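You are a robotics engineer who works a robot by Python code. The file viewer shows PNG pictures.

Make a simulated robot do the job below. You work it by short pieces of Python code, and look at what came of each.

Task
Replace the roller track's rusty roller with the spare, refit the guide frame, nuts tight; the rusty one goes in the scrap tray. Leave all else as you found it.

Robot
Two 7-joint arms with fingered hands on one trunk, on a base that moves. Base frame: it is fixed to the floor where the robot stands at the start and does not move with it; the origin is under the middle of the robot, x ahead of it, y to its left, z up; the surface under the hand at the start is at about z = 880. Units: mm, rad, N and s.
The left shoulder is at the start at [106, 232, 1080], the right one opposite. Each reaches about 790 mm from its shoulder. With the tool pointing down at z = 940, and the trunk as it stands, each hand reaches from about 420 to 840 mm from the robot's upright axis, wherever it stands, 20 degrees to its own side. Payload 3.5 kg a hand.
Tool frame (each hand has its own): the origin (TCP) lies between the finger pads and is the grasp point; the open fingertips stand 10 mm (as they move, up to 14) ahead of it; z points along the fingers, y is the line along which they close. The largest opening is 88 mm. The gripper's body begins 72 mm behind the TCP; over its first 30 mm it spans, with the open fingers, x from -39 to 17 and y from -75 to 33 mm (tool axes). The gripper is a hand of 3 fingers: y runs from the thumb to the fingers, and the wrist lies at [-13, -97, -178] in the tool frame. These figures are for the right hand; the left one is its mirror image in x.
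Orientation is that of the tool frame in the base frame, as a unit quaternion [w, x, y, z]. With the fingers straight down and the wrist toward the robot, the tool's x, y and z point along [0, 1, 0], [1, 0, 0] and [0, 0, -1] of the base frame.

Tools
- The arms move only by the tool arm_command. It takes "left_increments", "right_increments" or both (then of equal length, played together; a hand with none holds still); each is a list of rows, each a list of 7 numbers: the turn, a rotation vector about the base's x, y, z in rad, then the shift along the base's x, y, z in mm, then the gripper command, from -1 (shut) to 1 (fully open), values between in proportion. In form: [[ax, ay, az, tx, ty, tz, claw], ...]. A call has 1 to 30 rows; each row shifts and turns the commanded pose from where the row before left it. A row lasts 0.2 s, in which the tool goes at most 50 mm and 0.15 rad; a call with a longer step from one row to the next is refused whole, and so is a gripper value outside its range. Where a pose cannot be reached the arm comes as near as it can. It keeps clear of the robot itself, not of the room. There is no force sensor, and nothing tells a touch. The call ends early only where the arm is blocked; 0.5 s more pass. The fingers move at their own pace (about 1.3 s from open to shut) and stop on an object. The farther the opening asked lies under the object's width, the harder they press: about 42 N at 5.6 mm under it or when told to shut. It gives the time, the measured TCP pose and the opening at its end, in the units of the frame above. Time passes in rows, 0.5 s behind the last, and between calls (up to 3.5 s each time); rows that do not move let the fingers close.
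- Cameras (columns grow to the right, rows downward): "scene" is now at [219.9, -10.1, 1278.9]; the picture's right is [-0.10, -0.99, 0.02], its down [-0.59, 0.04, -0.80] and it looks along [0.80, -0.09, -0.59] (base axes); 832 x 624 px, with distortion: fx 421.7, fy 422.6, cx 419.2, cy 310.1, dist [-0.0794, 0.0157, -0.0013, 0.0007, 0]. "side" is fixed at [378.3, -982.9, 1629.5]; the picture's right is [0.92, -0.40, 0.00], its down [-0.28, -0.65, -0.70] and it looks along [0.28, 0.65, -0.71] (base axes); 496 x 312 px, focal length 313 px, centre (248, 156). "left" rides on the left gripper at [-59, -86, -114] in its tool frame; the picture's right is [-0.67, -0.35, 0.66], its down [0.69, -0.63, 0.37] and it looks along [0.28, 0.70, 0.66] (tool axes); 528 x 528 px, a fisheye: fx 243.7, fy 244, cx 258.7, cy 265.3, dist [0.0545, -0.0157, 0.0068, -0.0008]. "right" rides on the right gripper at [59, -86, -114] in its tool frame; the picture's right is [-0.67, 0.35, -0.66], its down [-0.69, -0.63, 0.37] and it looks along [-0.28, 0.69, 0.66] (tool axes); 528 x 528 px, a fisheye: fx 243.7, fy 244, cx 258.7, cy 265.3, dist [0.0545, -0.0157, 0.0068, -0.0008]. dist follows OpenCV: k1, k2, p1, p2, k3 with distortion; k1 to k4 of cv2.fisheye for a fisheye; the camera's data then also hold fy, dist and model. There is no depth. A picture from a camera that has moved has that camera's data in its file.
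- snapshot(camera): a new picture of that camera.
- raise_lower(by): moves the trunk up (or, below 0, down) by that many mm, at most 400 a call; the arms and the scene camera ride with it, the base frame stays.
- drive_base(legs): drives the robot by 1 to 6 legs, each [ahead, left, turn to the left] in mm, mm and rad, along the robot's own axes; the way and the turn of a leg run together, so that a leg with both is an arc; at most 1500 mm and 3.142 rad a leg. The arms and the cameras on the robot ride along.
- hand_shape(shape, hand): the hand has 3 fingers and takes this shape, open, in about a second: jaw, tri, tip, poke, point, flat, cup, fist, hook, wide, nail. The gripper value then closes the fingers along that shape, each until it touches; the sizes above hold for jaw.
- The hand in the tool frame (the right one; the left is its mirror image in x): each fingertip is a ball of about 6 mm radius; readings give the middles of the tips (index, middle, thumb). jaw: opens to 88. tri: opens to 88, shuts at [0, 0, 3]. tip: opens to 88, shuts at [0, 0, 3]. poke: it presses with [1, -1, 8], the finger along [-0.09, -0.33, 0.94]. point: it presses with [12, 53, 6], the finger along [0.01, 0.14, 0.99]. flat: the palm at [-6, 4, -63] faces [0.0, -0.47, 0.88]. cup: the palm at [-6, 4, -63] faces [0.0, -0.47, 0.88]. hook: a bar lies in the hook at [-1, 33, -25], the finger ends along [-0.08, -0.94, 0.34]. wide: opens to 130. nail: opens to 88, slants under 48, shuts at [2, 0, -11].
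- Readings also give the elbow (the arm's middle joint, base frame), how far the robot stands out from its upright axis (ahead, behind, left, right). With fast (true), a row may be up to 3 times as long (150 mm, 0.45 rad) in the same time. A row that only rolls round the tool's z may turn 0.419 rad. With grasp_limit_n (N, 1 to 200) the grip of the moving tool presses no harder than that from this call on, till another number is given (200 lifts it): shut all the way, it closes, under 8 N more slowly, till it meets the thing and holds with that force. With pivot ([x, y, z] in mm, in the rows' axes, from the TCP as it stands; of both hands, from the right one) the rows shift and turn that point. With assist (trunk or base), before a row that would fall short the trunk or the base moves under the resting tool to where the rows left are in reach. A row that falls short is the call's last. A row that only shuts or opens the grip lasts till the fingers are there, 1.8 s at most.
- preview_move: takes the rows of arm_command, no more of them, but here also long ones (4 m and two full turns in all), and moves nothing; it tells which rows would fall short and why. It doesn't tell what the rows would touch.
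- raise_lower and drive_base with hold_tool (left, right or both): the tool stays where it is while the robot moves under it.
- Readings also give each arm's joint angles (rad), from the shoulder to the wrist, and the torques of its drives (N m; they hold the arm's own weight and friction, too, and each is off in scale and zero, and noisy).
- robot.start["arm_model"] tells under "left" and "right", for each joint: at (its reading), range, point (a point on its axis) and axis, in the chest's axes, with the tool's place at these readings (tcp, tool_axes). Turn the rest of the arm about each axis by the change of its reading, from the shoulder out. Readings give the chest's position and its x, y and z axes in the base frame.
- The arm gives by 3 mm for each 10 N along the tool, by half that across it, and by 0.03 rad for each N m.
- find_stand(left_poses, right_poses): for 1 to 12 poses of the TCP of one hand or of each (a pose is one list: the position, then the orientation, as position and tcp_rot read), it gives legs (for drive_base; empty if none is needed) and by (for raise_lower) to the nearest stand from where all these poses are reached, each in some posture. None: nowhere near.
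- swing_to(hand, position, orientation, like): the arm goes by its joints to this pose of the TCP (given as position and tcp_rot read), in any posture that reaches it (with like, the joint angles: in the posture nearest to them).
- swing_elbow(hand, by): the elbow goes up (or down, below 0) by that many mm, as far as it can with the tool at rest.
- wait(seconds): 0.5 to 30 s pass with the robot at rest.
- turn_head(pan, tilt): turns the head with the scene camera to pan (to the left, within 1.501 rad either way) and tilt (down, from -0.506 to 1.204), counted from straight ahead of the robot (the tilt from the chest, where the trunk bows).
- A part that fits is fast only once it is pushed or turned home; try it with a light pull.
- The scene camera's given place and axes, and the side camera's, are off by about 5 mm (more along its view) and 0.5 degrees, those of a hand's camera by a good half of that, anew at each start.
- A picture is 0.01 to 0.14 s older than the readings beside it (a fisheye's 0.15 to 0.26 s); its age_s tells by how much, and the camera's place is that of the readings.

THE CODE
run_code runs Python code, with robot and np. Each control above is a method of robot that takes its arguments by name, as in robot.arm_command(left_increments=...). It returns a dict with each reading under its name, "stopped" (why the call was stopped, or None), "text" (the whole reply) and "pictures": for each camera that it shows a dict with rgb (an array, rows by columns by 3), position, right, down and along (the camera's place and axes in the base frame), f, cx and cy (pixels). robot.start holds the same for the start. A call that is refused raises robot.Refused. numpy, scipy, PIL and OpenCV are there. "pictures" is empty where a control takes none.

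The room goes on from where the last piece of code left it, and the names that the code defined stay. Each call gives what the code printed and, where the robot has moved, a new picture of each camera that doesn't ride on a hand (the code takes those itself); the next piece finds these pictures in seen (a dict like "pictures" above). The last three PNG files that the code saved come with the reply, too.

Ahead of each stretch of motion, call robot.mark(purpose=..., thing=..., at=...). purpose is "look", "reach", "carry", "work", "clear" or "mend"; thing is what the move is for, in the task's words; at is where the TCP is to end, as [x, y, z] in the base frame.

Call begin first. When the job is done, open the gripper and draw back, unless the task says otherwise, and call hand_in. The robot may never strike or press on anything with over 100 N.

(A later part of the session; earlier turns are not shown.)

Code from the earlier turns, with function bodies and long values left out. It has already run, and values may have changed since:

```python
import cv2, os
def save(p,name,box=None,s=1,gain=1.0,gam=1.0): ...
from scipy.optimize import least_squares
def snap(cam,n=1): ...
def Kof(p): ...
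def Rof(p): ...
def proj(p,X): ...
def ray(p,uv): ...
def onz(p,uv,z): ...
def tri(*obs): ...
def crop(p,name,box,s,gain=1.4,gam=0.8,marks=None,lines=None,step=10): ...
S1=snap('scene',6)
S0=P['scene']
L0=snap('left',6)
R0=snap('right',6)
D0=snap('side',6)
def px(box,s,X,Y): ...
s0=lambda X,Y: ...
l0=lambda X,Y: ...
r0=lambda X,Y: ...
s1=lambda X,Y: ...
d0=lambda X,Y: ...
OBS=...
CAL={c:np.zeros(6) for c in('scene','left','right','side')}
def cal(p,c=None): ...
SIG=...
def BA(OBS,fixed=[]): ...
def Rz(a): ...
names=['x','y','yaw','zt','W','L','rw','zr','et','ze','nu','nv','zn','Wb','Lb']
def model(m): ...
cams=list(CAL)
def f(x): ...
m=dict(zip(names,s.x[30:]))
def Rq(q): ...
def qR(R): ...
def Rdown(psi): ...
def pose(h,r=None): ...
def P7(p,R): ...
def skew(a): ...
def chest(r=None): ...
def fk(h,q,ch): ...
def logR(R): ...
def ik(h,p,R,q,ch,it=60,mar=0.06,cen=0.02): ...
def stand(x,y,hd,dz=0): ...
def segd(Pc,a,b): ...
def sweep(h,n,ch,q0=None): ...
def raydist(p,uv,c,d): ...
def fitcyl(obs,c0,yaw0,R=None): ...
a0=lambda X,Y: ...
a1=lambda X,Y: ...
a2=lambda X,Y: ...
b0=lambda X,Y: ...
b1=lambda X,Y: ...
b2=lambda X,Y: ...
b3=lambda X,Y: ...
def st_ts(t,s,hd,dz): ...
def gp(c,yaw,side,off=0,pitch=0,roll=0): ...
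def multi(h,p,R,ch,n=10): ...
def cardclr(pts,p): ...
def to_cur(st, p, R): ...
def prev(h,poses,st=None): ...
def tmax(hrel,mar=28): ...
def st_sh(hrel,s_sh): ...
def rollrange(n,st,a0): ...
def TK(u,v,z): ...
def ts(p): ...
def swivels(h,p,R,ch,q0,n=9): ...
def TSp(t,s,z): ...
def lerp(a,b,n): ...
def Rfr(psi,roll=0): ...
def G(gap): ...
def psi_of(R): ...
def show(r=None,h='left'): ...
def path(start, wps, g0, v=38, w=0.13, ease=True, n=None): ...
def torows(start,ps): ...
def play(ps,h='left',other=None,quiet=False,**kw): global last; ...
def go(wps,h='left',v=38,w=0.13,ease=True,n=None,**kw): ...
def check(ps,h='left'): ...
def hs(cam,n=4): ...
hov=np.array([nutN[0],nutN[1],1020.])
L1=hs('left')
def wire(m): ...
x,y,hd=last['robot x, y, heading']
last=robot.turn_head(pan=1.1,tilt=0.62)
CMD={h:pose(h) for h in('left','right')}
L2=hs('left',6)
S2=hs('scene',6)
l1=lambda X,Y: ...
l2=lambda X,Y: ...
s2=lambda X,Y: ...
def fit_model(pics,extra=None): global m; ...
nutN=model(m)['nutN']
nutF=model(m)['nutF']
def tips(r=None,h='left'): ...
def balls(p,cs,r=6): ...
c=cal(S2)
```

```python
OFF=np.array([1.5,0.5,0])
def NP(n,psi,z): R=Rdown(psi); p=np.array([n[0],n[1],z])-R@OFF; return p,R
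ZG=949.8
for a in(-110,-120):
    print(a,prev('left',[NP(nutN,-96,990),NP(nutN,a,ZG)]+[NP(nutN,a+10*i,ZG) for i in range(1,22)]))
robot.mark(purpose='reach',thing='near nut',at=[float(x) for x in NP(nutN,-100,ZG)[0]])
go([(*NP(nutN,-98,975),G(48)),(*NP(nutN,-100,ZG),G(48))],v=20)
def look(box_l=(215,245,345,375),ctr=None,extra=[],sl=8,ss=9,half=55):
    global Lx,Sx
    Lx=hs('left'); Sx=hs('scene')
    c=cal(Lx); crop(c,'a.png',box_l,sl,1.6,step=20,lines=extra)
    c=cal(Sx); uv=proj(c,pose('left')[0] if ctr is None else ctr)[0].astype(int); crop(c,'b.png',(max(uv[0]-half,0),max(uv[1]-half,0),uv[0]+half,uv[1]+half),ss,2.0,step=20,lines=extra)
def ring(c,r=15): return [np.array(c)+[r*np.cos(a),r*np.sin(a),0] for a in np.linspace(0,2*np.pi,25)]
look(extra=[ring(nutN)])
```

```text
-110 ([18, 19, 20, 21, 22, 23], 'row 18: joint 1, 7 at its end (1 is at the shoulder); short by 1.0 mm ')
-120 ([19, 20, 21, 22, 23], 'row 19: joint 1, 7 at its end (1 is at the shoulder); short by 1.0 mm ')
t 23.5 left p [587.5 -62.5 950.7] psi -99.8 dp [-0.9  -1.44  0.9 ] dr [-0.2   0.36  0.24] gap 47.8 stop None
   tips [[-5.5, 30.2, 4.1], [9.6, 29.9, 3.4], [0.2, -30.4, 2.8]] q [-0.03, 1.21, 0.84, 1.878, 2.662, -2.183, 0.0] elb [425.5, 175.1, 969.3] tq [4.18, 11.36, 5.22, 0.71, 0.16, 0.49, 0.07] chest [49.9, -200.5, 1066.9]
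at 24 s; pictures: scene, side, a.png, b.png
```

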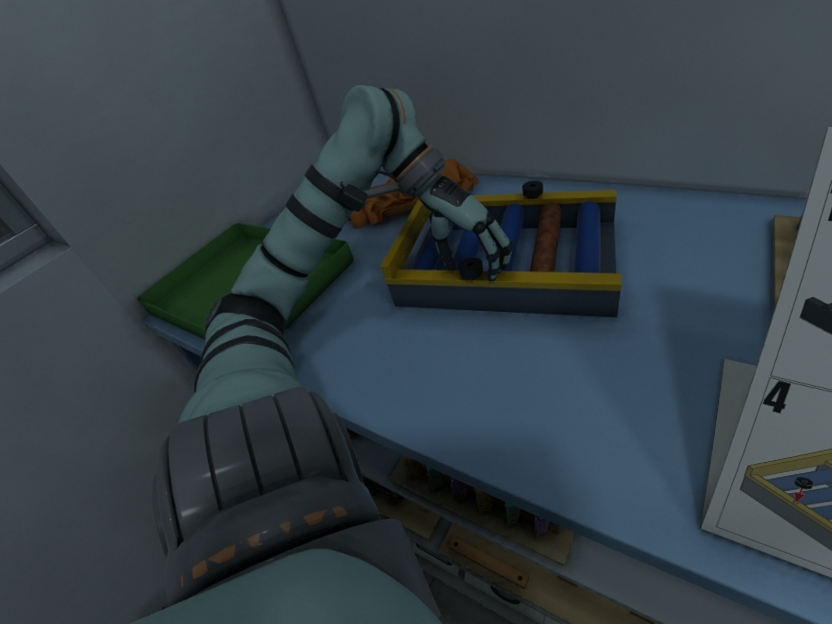

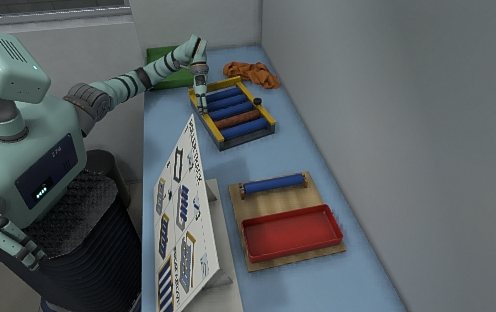

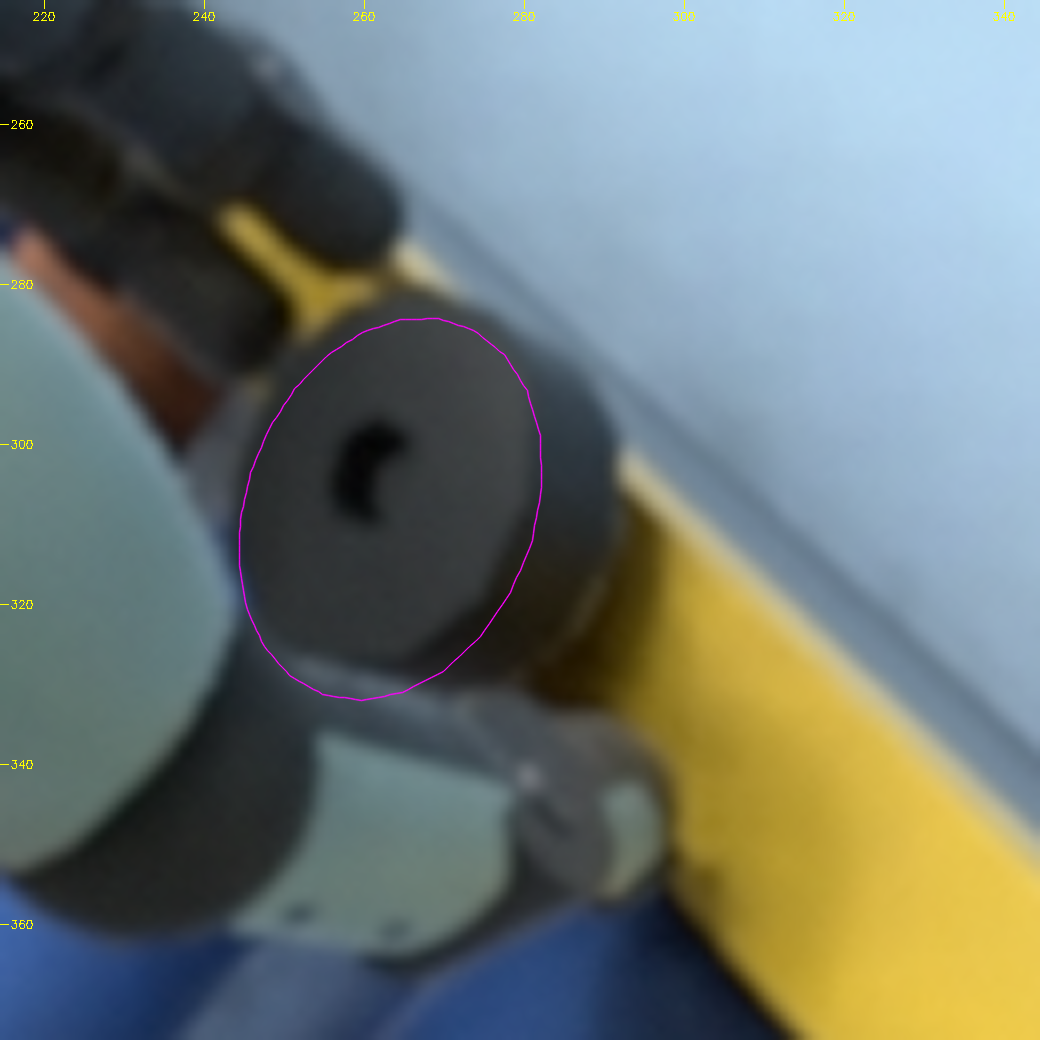

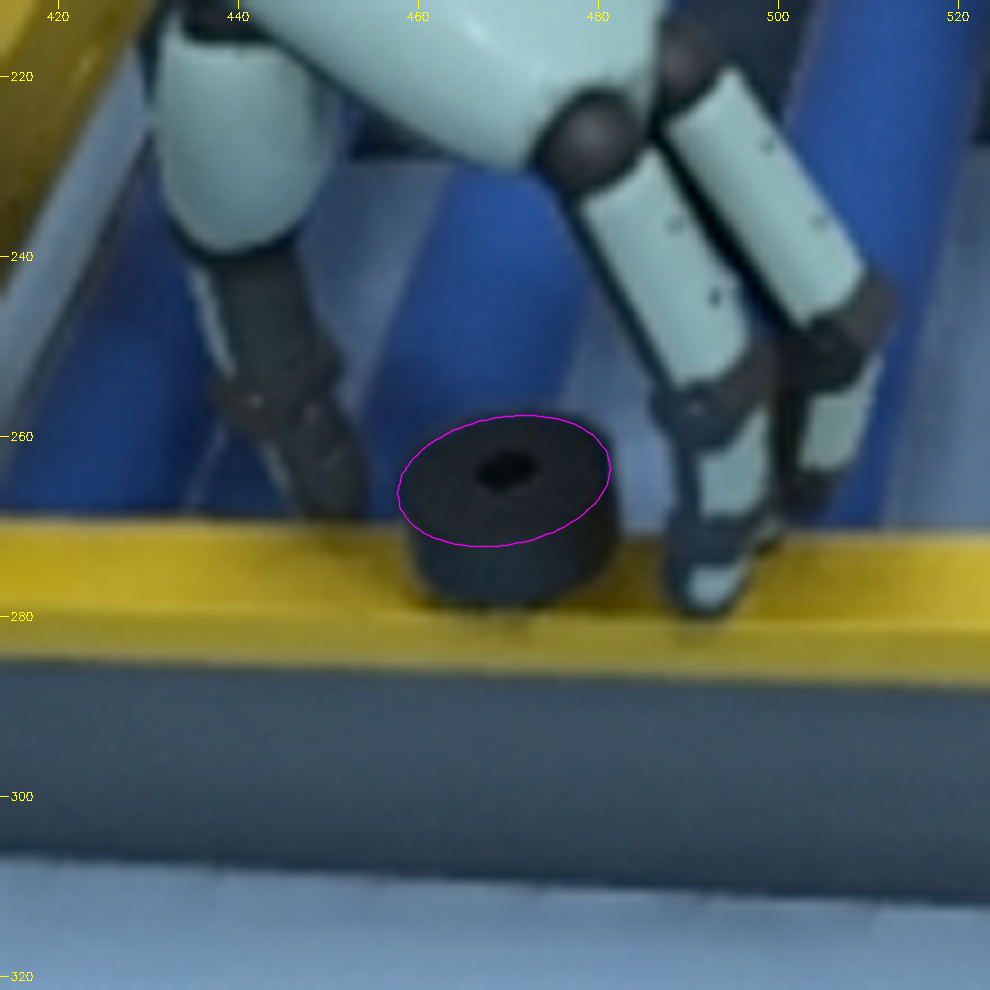

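```python
ch=chest(); qn=np.array(last['left_joint angles'])
for a in(-100,-80,-40,0,40,60):
    p,R=NP(nutN,a,ZG)
    q0=qn.copy(); 
    for b in np.linspace(-100,a,8): q0,e,_=ik('left',*NP(nutN,b,ZG),q0,ch,40)
    print(a)
    for q,pt in swivels('left',p,R,ch,q0,n=8)[::2]: print('   ',pt[3].round(),q)
```

```text
-100
    [440. 139. 929.] [ 0.19  1.07  0.83  1.88  2.8  -2.57  0.32]
    [432. 159. 948.] [ 0.09  1.14  0.82  1.87  2.71 -2.36  0.14]
    [418. 189. 993.] [-0.12  1.28  0.83  1.86  2.63 -2.04 -0.13]
    [ 405.  208. 1048.] [-0.41  1.42  0.91  1.85  2.63 -1.76 -0.36]
    [ 395.  212. 1099.] [-0.76  1.52  1.08  1.84  2.69 -1.54 -0.56]
    [ 390.  208. 1136.] [-1.09  1.57  1.27  1.83  2.75 -1.41 -0.71]
-80
    [438. 110. 892.] [ 0.29  0.92  0.93  2.02  2.76 -2.8   0.82]
    [431. 128. 902.] [ 0.22  0.97  0.92  2.02  2.62 -2.58  0.63]
    [417. 163. 932.] [ 0.05  1.07  0.91  2.01  2.46 -2.24  0.37]
    [399. 198. 979.] [-0.19  1.2   0.93  2.    2.39 -1.9   0.14]
    [ 383.  220. 1036.] [-0.49  1.33  1.01  1.99  2.39 -1.59 -0.06]
    [ 372.  227. 1092.] [-0.83  1.43  1.16  1.98  2.43 -1.35 -0.24]
    [ 367.  224. 1129.] [-1.09  1.47  1.31  1.97  2.49 -1.2  -0.37]
-40
    [426. 106. 875.] [ 0.26  0.85  0.94  2.28  2.38 -2.8   1.39]
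    [416. 134. 892.] [ 0.16  0.92  0.93  2.28  2.19 -2.51  1.19]
    [398. 177. 930.] [-0.04  1.05  0.94  2.27  2.04 -2.14  1.01]
    [379. 213. 985.] [-0.31  1.19  1.    2.26  1.94 -1.79  0.88]
    [ 361.  233. 1047.] [-0.63  1.3   1.13  2.25  1.89 -1.47  0.78]
    [ 348.  237. 1107.] [-0.99  1.38  1.3   2.24  1.85 -1.19  0.7 ]
0
    [430. 154. 936.] [ 0.1   1.1   0.75  2.41  2.16 -2.8   2.22]
    [423. 173. 961.] [-0.    1.18  0.77  2.4   2.01 -2.55  2.08]
    [ 410.  199. 1012.] [-0.24  1.33  0.86  2.39  1.86 -2.21  1.95]
    [ 396.  214. 1068.] [-0.56  1.45  1.04  2.38  1.76 -1.92  1.88]
    [ 385.  216. 1116.] [-0.92  1.52  1.27  2.37  1.68 -1.7   1.85]
40
    [ 442.  164. 1136.] [-0.65  1.77  1.    2.28  2.14 -2.35  2.94]
    [ 438.  162. 1148.] [-0.9   1.79  1.22  2.27  2.09 -2.28  2.91]
60
at 24 s; pictures: none, as the robot has not moved
```

```python
last=robot.swing_elbow(hand='left',by=100); show()
print(prev('left',[NP(nutN,-100+10*i,ZG) for i in range(1,22)]))
```

```text
t 24.8 left p [587.7 -62.4 951. ] psi -99.8 dp [-0.7  -1.34  1.2 ] dr [-0.2   0.36  0.24] gap 47.8 stop None
   tips [[-5.5, 30.2, 4.1], [9.6, 29.9, 3.4], [0.2, -30.4, 2.8]] q [-0.534, 1.447, 0.963, 1.854, 2.648, -1.676, -0.431] elb [397.9, 208.9, 1063.7] tq [1.84, 8.51, 6.16, -1.29, 0.24, 0.48, 0.02] chest [49.2, -201.1, 1069.5]
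([15, 16, 17, 18, 19, 20, 21], 'row 15: joint 1, 7 at its end (1 is at the shoulder); short by 1.0 mm ')
at 25 s; pictures: scene, side
```

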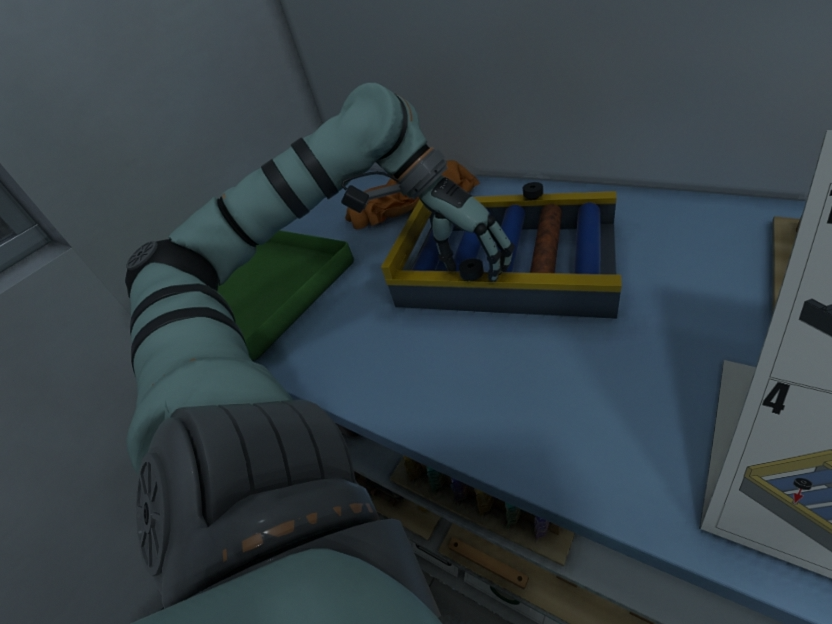

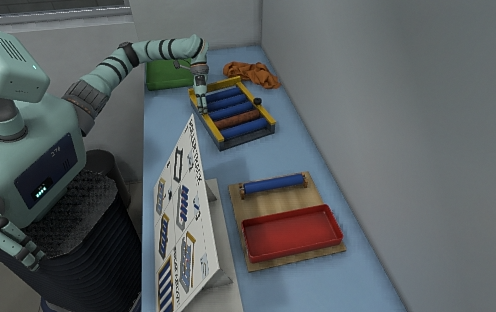

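```python
CMD['left']=pose('left')
robot.mark(purpose='work',thing='near nut: unscrew',at=[float(x) for x in NP(nutN,-100,ZG)[0]])
p,R=NP(nutN,-100,ZG)
play([(p,R,G(48)),(p,R,-1.0)])
La=hs('left')
play([(*NP(nutN,a,ZG),-1.0) for a in(-97,-92,-86,-79,-72,-65,-60)])
look(extra=[ring(nutN)])
crop(La,'c.png',(215,245,345,375),8,1.6,step=20)
```

```text
t 26.4 left p [588.8 -60.5 948. ] psi -100.2 dp [ 0.4   0.56 -1.8 ] dr [-0.01 -0.11 -0.21] gap 20.9 stop None
   tips [[-5.2, 17.0, 4.1], [9.1, 16.0, 3.1], [0.0, -19.5, 1.4]] q [-0.531, 1.443, 0.96, 1.852, 2.644, -1.681, -0.442] elb [400.0, 213.4, 1063.8] tq [2.58, 8.27, 6.8, -1.14, 0.21, 0.71, -0.01] chest [49.0, -201.1, 1069.4]
t 28.3 left p [589.1 -60.8 948.3] psi -60.3 dp [ 0.86  1.33 -1.5 ] dr [ 0.22  0.06 -0.34] gap 15.2 stop None
   tips [[-6.4, 15.6, 3.8], [9.5, 15.6, 2.6], [0.0, -18.1, 3.4]] q [-0.696, 1.319, 1.136, 2.128, 2.131, -1.375, 0.25] elb [356.6, 235.0, 1056.5] tq [-0.24, 6.8, 6.38, -1.19, 0.0, 1.02, 0.02] chest [48.9, -201.2, 1069.4]
at 28 s; pictures: scene, side, a.png, b.png, c.png
```

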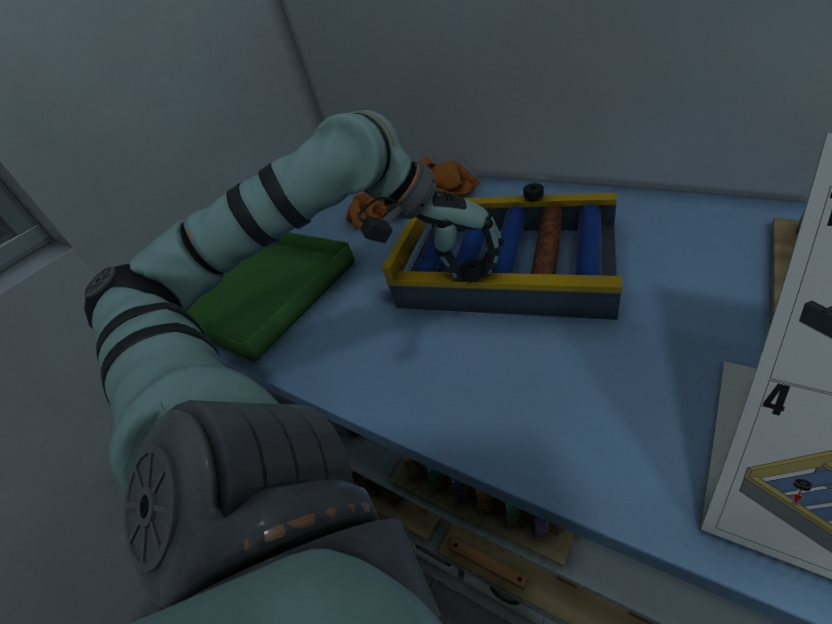

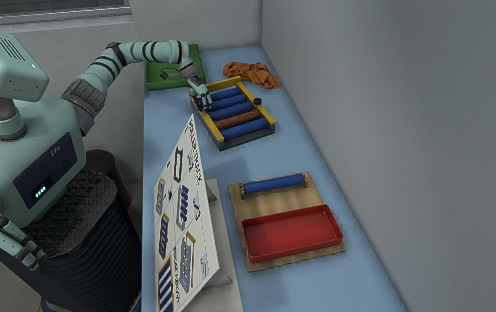

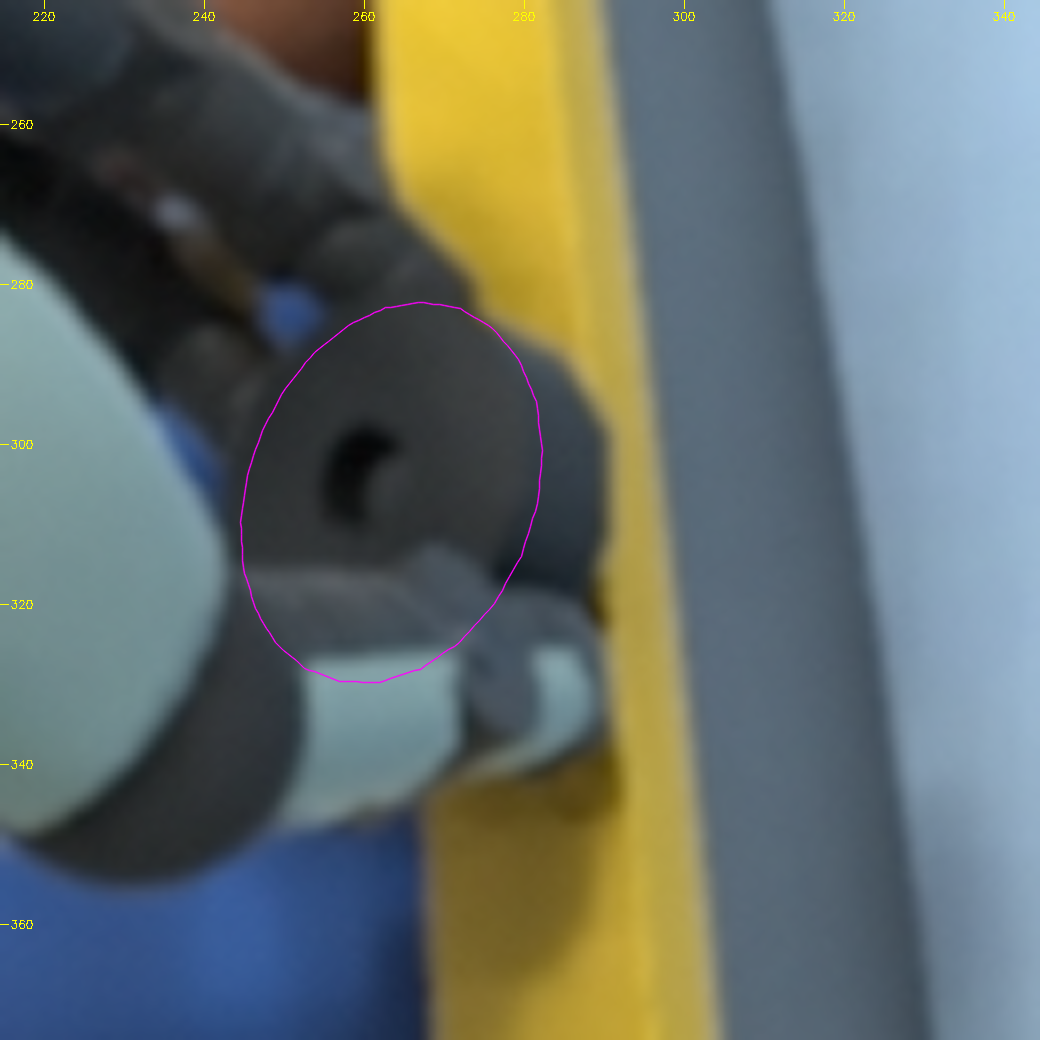

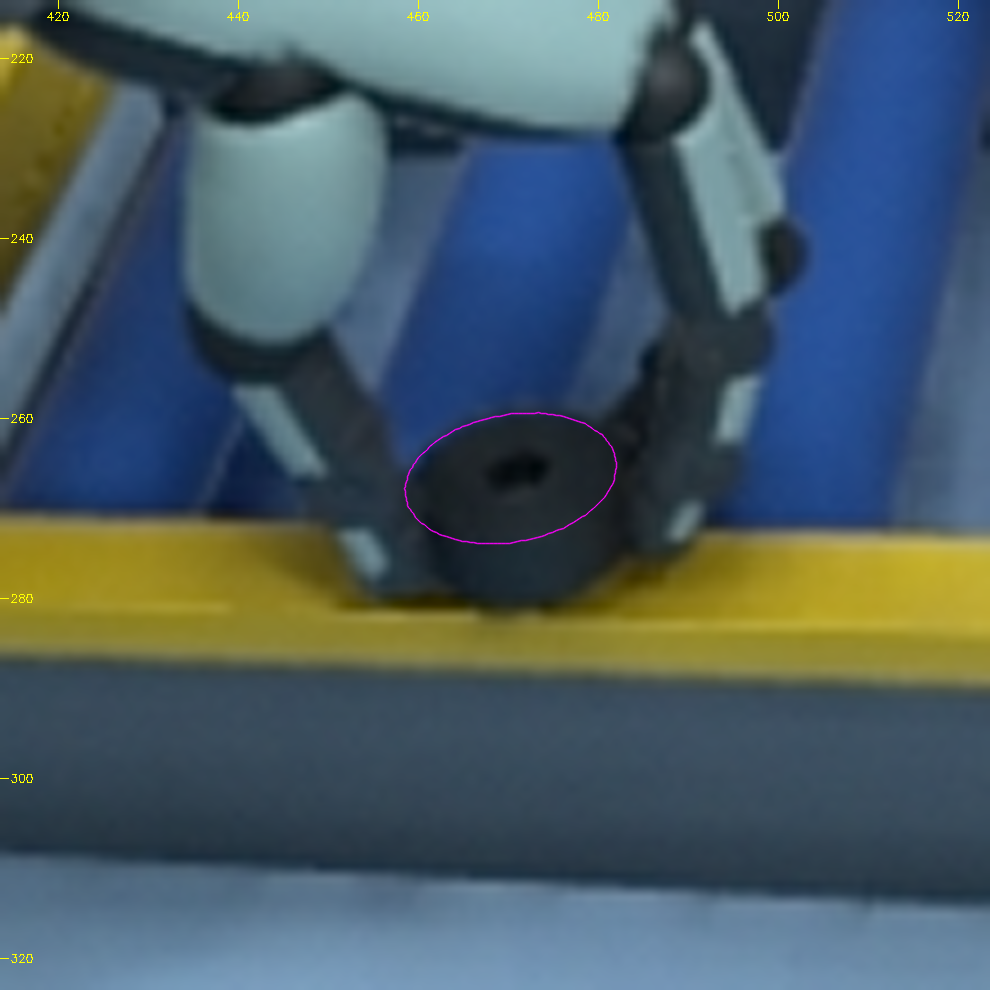

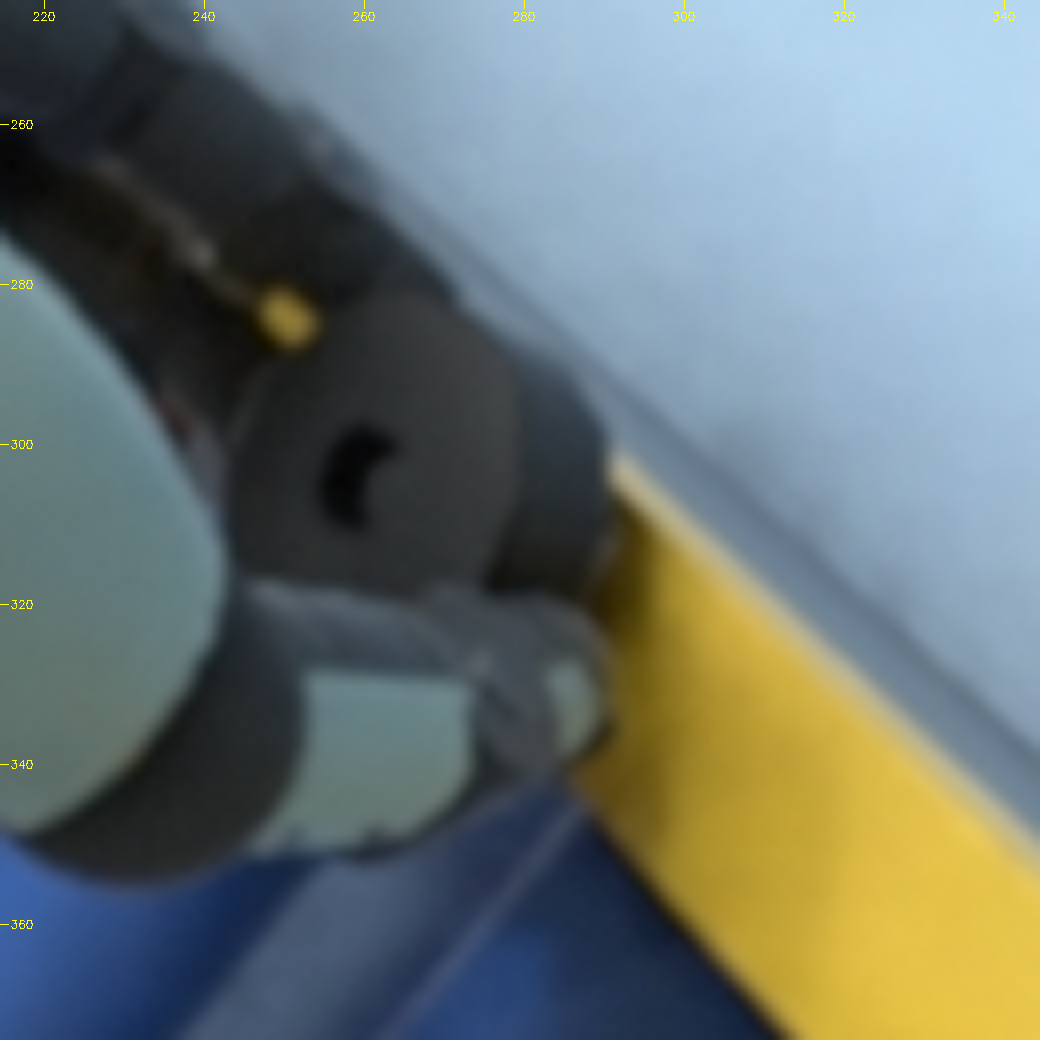

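```python
def arc(n,a0,a1,z0,z1,g,step=8.2):
    k=int(np.ceil(abs(a1-a0)/step))+1; wt=np.ones(k); wt[[0,-1]]=0.5; f=np.cumsum(wt)/wt.sum()
    return [(*NP(n,a0+(a1-a0)*x,z0+(z1-z0)*x),g) for x in f]
play(arc(nutN,-60,28,ZG,ZG+0.4,-1.0),grasp_limit_n=20)
Lb=hs('left')
print(check([(*CMD['left'],G(44))]+arc(nutN,28,-112,ZG+.4,ZG+.6,G(44),step=24)) if False else '')
look(extra=[ring(nutN)])
```

```text
t 31.1 left p [590.4 -62.7 949.4] psi 28.0 dp [ 0.34  0.67 -0.8 ] dr [ 0.16  0.04 -0.01] gap 19.6 stop None
   tips [[-6.1, 15.2, 2.7], [9.5, 15.6, 2.6], [1.4, -21.0, 3.3]] q [-0.848, 1.688, 1.208, 2.332, 1.946, -2.152, 2.599] elb [422.0, 179.9, 1131.3] tq [5.96, 5.28, 6.54, -2.34, -1.08, 0.57, 0.18] chest [50.1, -200.5, 1065.6]
at 31 s; pictures: scene, side, a.png, b.png
```

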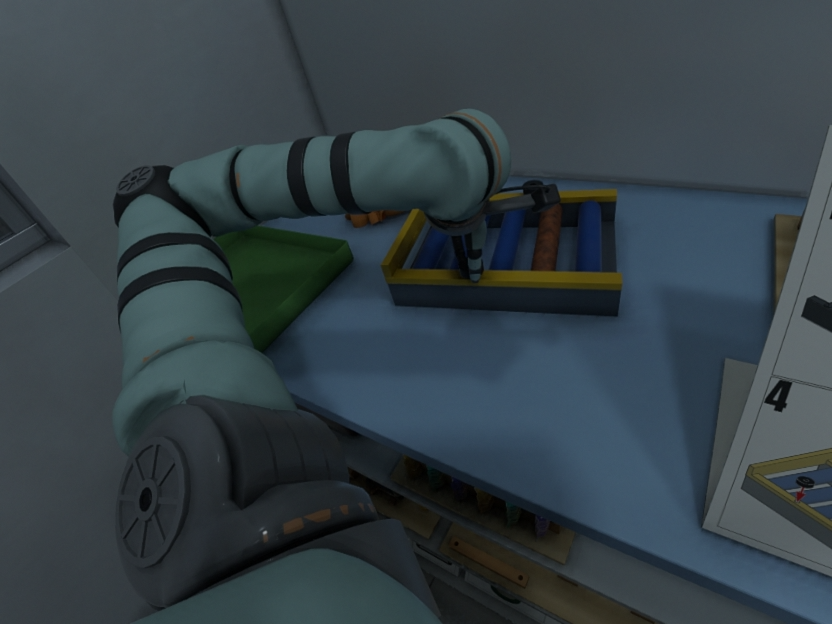

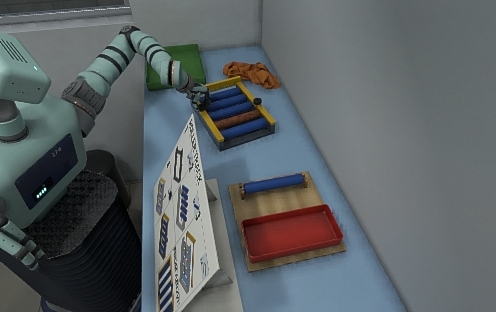

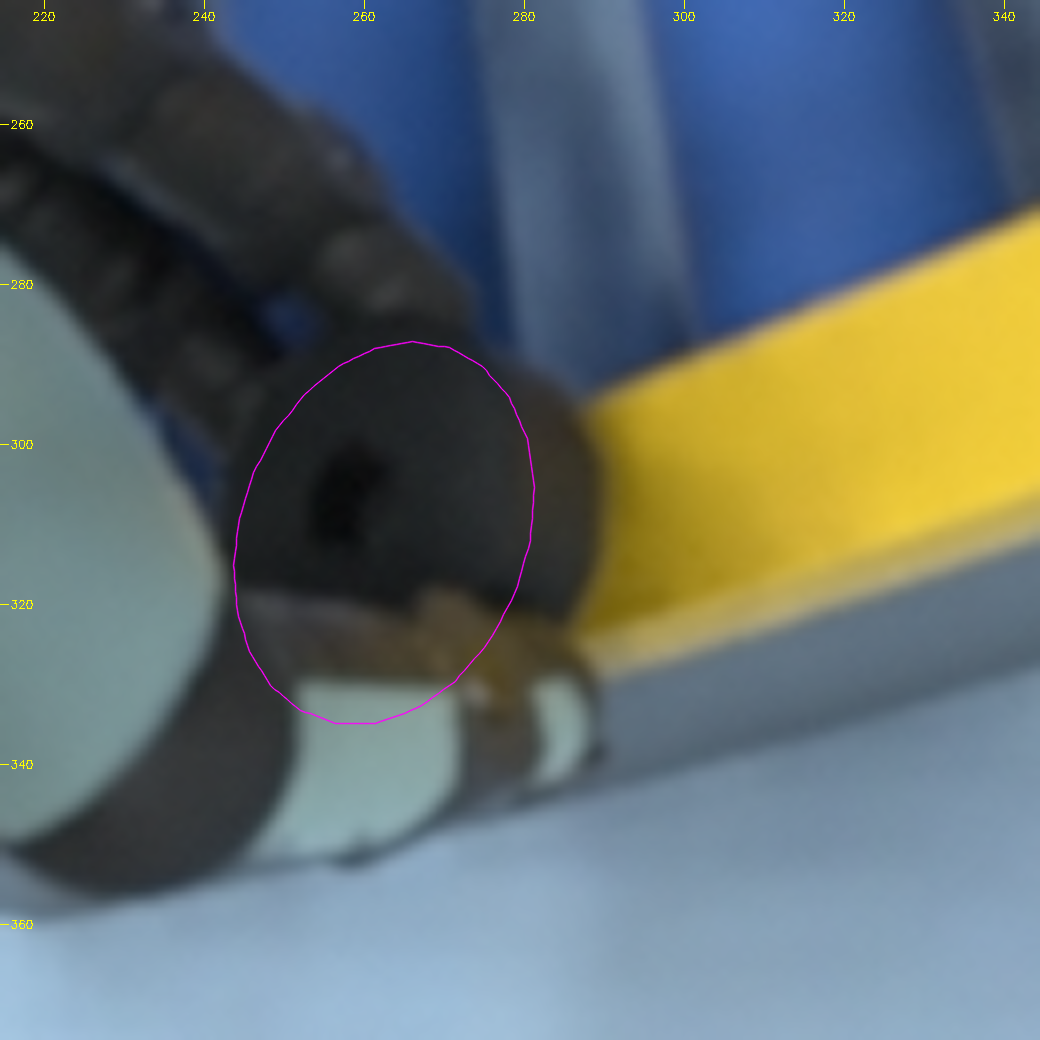

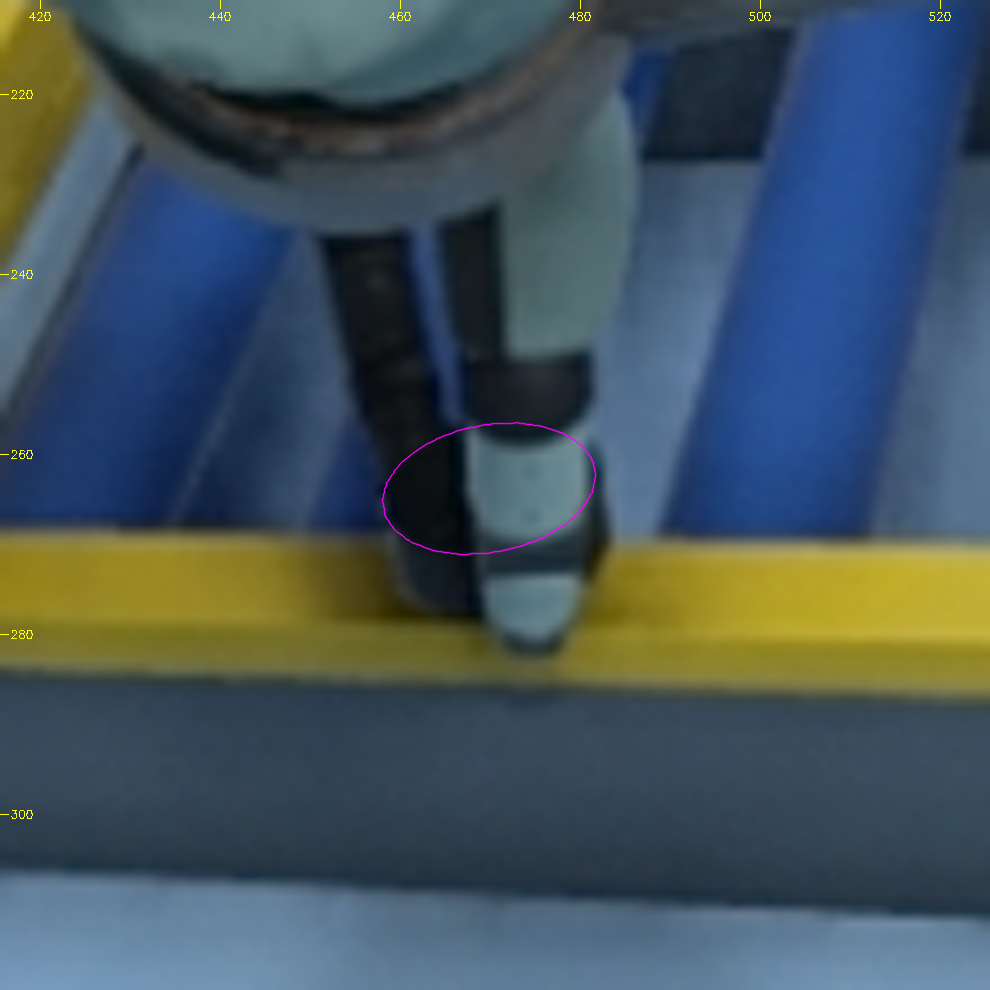

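```python
def back(n,a0,a1,z,gap=44,step=20):
    p0=CMD['left'][0]; k=int(np.ceil(abs(a1-a0-np.sign(a1-a0)*4)/step))+1; wt=np.ones(k); wt[[0,-1]]=0.55; f=np.cumsum(wt)/wt.sum()
    e=a1-np.sign(a1-a0)*4
    return [(p0,Rdown(a0),G(gap))]+[(p0,Rdown(a0+(e-a0)*x),G(gap)) for x in f]+[(*NP(n,a1,z),G(gap))]
ps=back(nutN,28,-112,ZG+0.8); print(check(ps))
play(ps)
look(extra=[ring(nutN)])
```

```text
None
t 34.6 left p [588.2 -60.3 947.3] psi -112.4 dp [-0.39  0.49 -3.3 ] dr [ 0.07 -0.25 -0.37] gap 43.1 stop None
   tips [[-5.6, 28.0, 4.7], [8.9, 27.9, 4.0], [-0.4, -29.0, 2.9]] q [-0.211, 1.391, 0.798, 1.791, 2.765, -2.019, -0.382] elb [420.8, 191.2, 1026.5] tq [3.02, 11.05, 5.91, 0.19, 0.22, 0.66, 0.04] chest [50.6, -200.8, 1068.0]
at 35 s; pictures: scene, side, a.png, b.png
```

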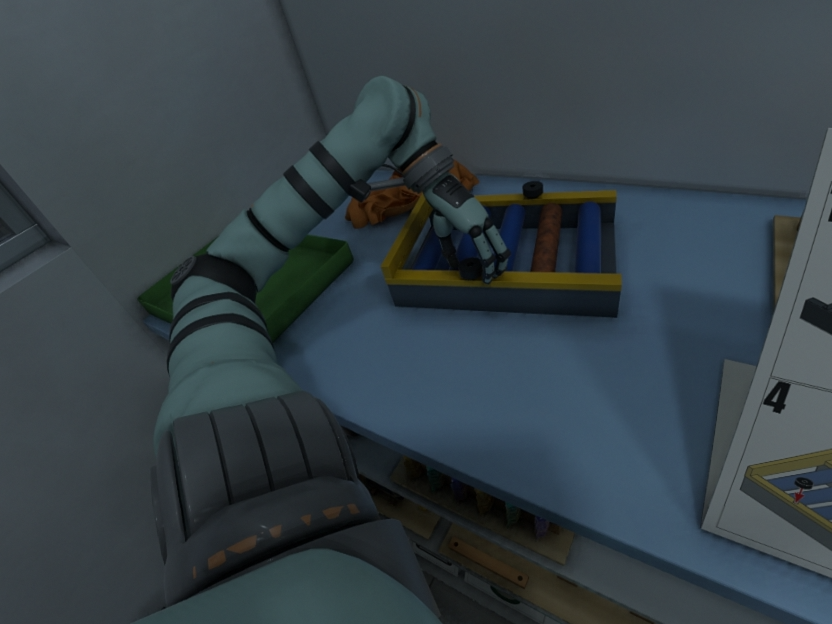

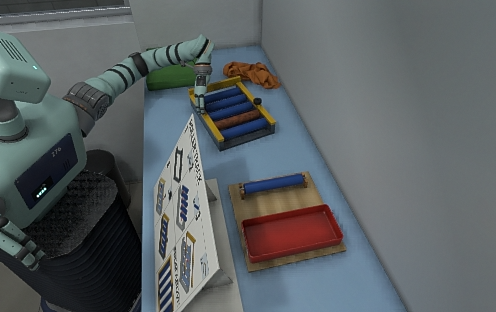

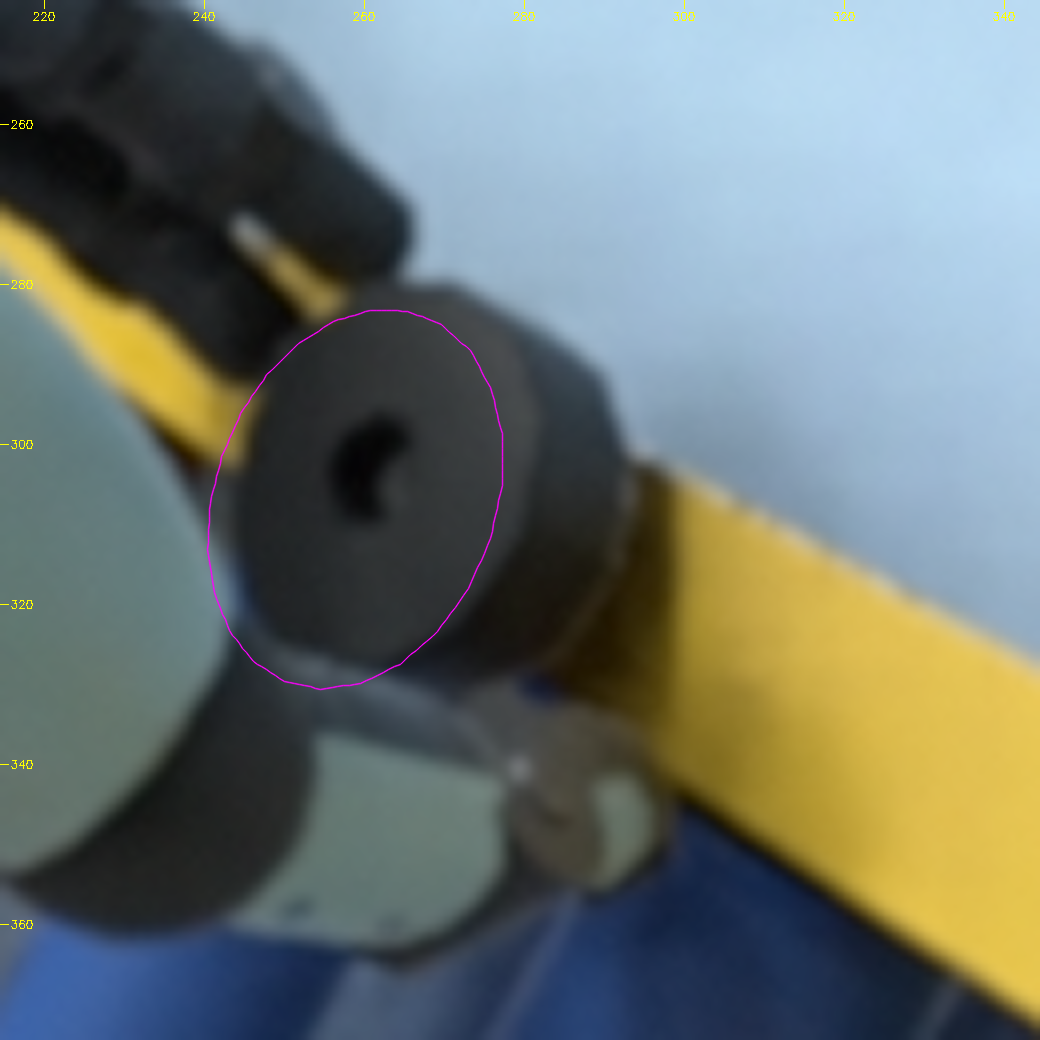

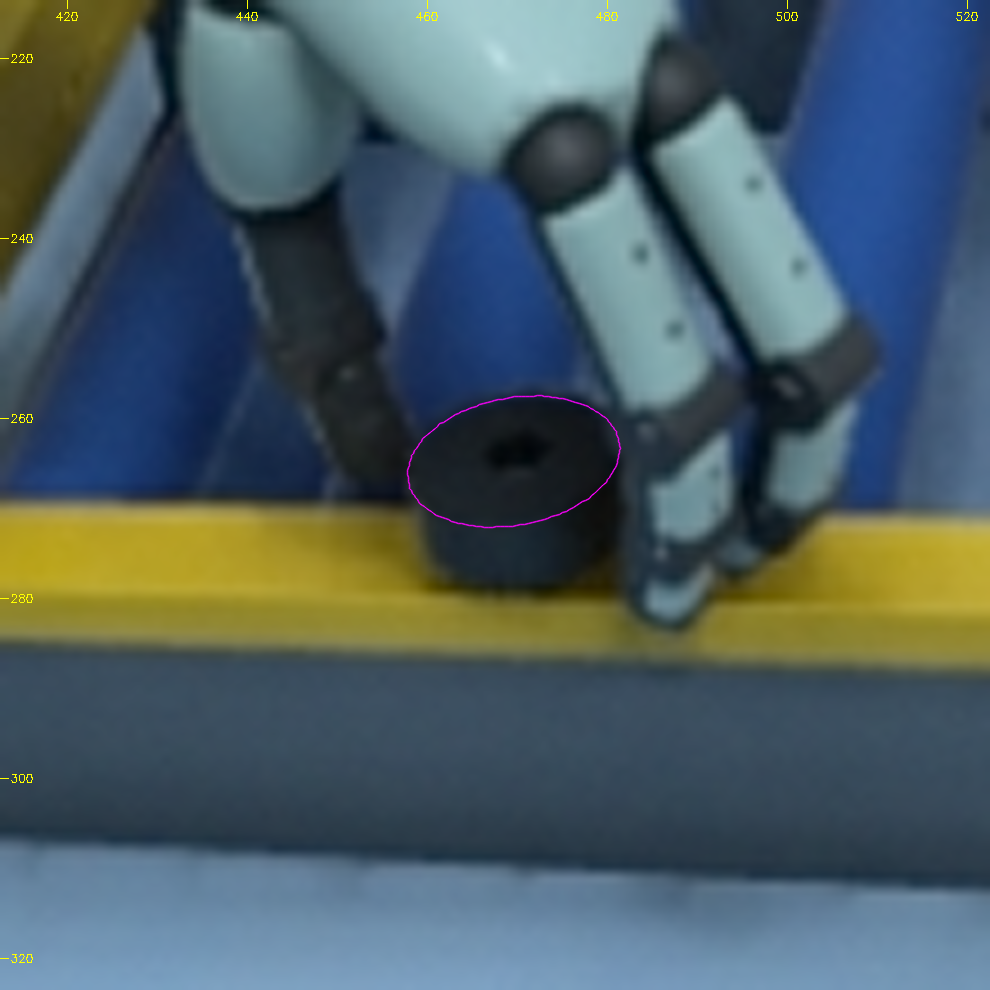

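```python
def holec(p,c,r=5):
    # darkness-weighted centre of the nut's hole near pixel c
    g=p['rgb'].mean(2); c=np.array(c,float)
    for i in range(4):
        x0,y0=np.round(c).astype(int); w=g[y0-r:y0+r+1,x0-r:x0+r+1]; Y,X=np.mgrid[y0-r:y0+r+1,x0-r:x0+r+1]
        k=np.clip((w.min()+np.median(w))/2-w,0,None); c=np.array([(k*X).sum(),(k*Y).sum()])/k.sum()
    return c
def shift(pa,pb,box):
    a=pa['rgb'].mean(2).astype(np.float32); b=pb['rgb'].mean(2).astype(np.float32)
    T=a[box[1]:box[3],box[0]:box[2]]; W=np.array([[1,0,box[0]],[0,1,box[1]]],np.float32)
    cc,W=cv2.findTransformECC(T,b,W,cv2.MOTION_TRANSLATION,(3,100,1e-5),None,1)
    return W[:,2]-box[:2]
def riseN(S):
    s=shift(S2,S,(375,272,455,312))*.5+shift(S2,S,(560,262,628,320))*.5
    return holec(S,np.array([469.7,263.6])+s,4)-s-holec(S2,(469.7,263.6),4)
print('rise px',riseN(Sx), 'per mm',proj(cal(S2),nutN+[0,0,1])-proj(cal(S2),nutN))
zN=ZG+0.8; turnN=128; LOG=[(turnN,Lx,Sx)]
def stroke(n,a0,a1,z0,z1,lim=20):
    return play([(*CMD['left'],-1.0)]+arc(n,a0,a1,z0,z1,-1.0),grasp_limit_n=lim,quiet=True)
for i in range(2):
    stroke(nutN,-112,33,zN,zN+0.7); show(); turnN+=145; zN+=0.7
    play(back(nutN,33,-112,zN),quiet=True)
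    look(extra=[ring(nutN)]); LOG.append((turnN,Lx,Sx)); print(turnN,'rise px',riseN(Sx),holec(Lx,(260,303),8))
```

```text
rise px [ 0.21 -0.55] per mm [[-0.11 -0.63]]
t 40.1 left p [591.1 -60.4 948.6] psi 33.0 dp [ 0.91  2.94 -2.7 ] dr [-0.37 -0.19  0.03] gap 20.1 stop None
   tips [[-5.0, 16.9, 4.0], [10.1, 17.6, 3.5], [0.0, -19.3, 2.7]] q [-0.853, 1.716, 1.208, 2.32, 2.007, -2.213, 2.731] elb [426.4, 174.3, 1137.8] tq [4.62, 5.84, 6.03, -1.57, -0.25, 1.1, 0.19] chest [50.4, -201.4, 1066.5]
273 rise px [ 0.23 -0.69] [260.83 303.38]
t 48.7 left p [590.1 -62.1 948.2] psi 32.9 dp [-0.09  1.24 -3.8 ] dr [-0.29  0.42 -0.13] gap 22.3 stop None
   tips [[-5.6, 18.0, 3.4], [9.9, 17.0, 3.2], [1.5, -19.5, 1.5]] q [-0.855, 1.723, 1.197, 2.311, 2.002, -2.201, 2.721] elb [428.2, 174.1, 1139.6] tq [5.61, 5.81, 6.94, -2.32, -0.81, 0.93, 0.24] chest [49.0, -199.7, 1068.1]
418 rise px [ 0.24 -0.95] [259.7  300.97]
at 52 s; pictures: scene, side, a.png, b.png
```

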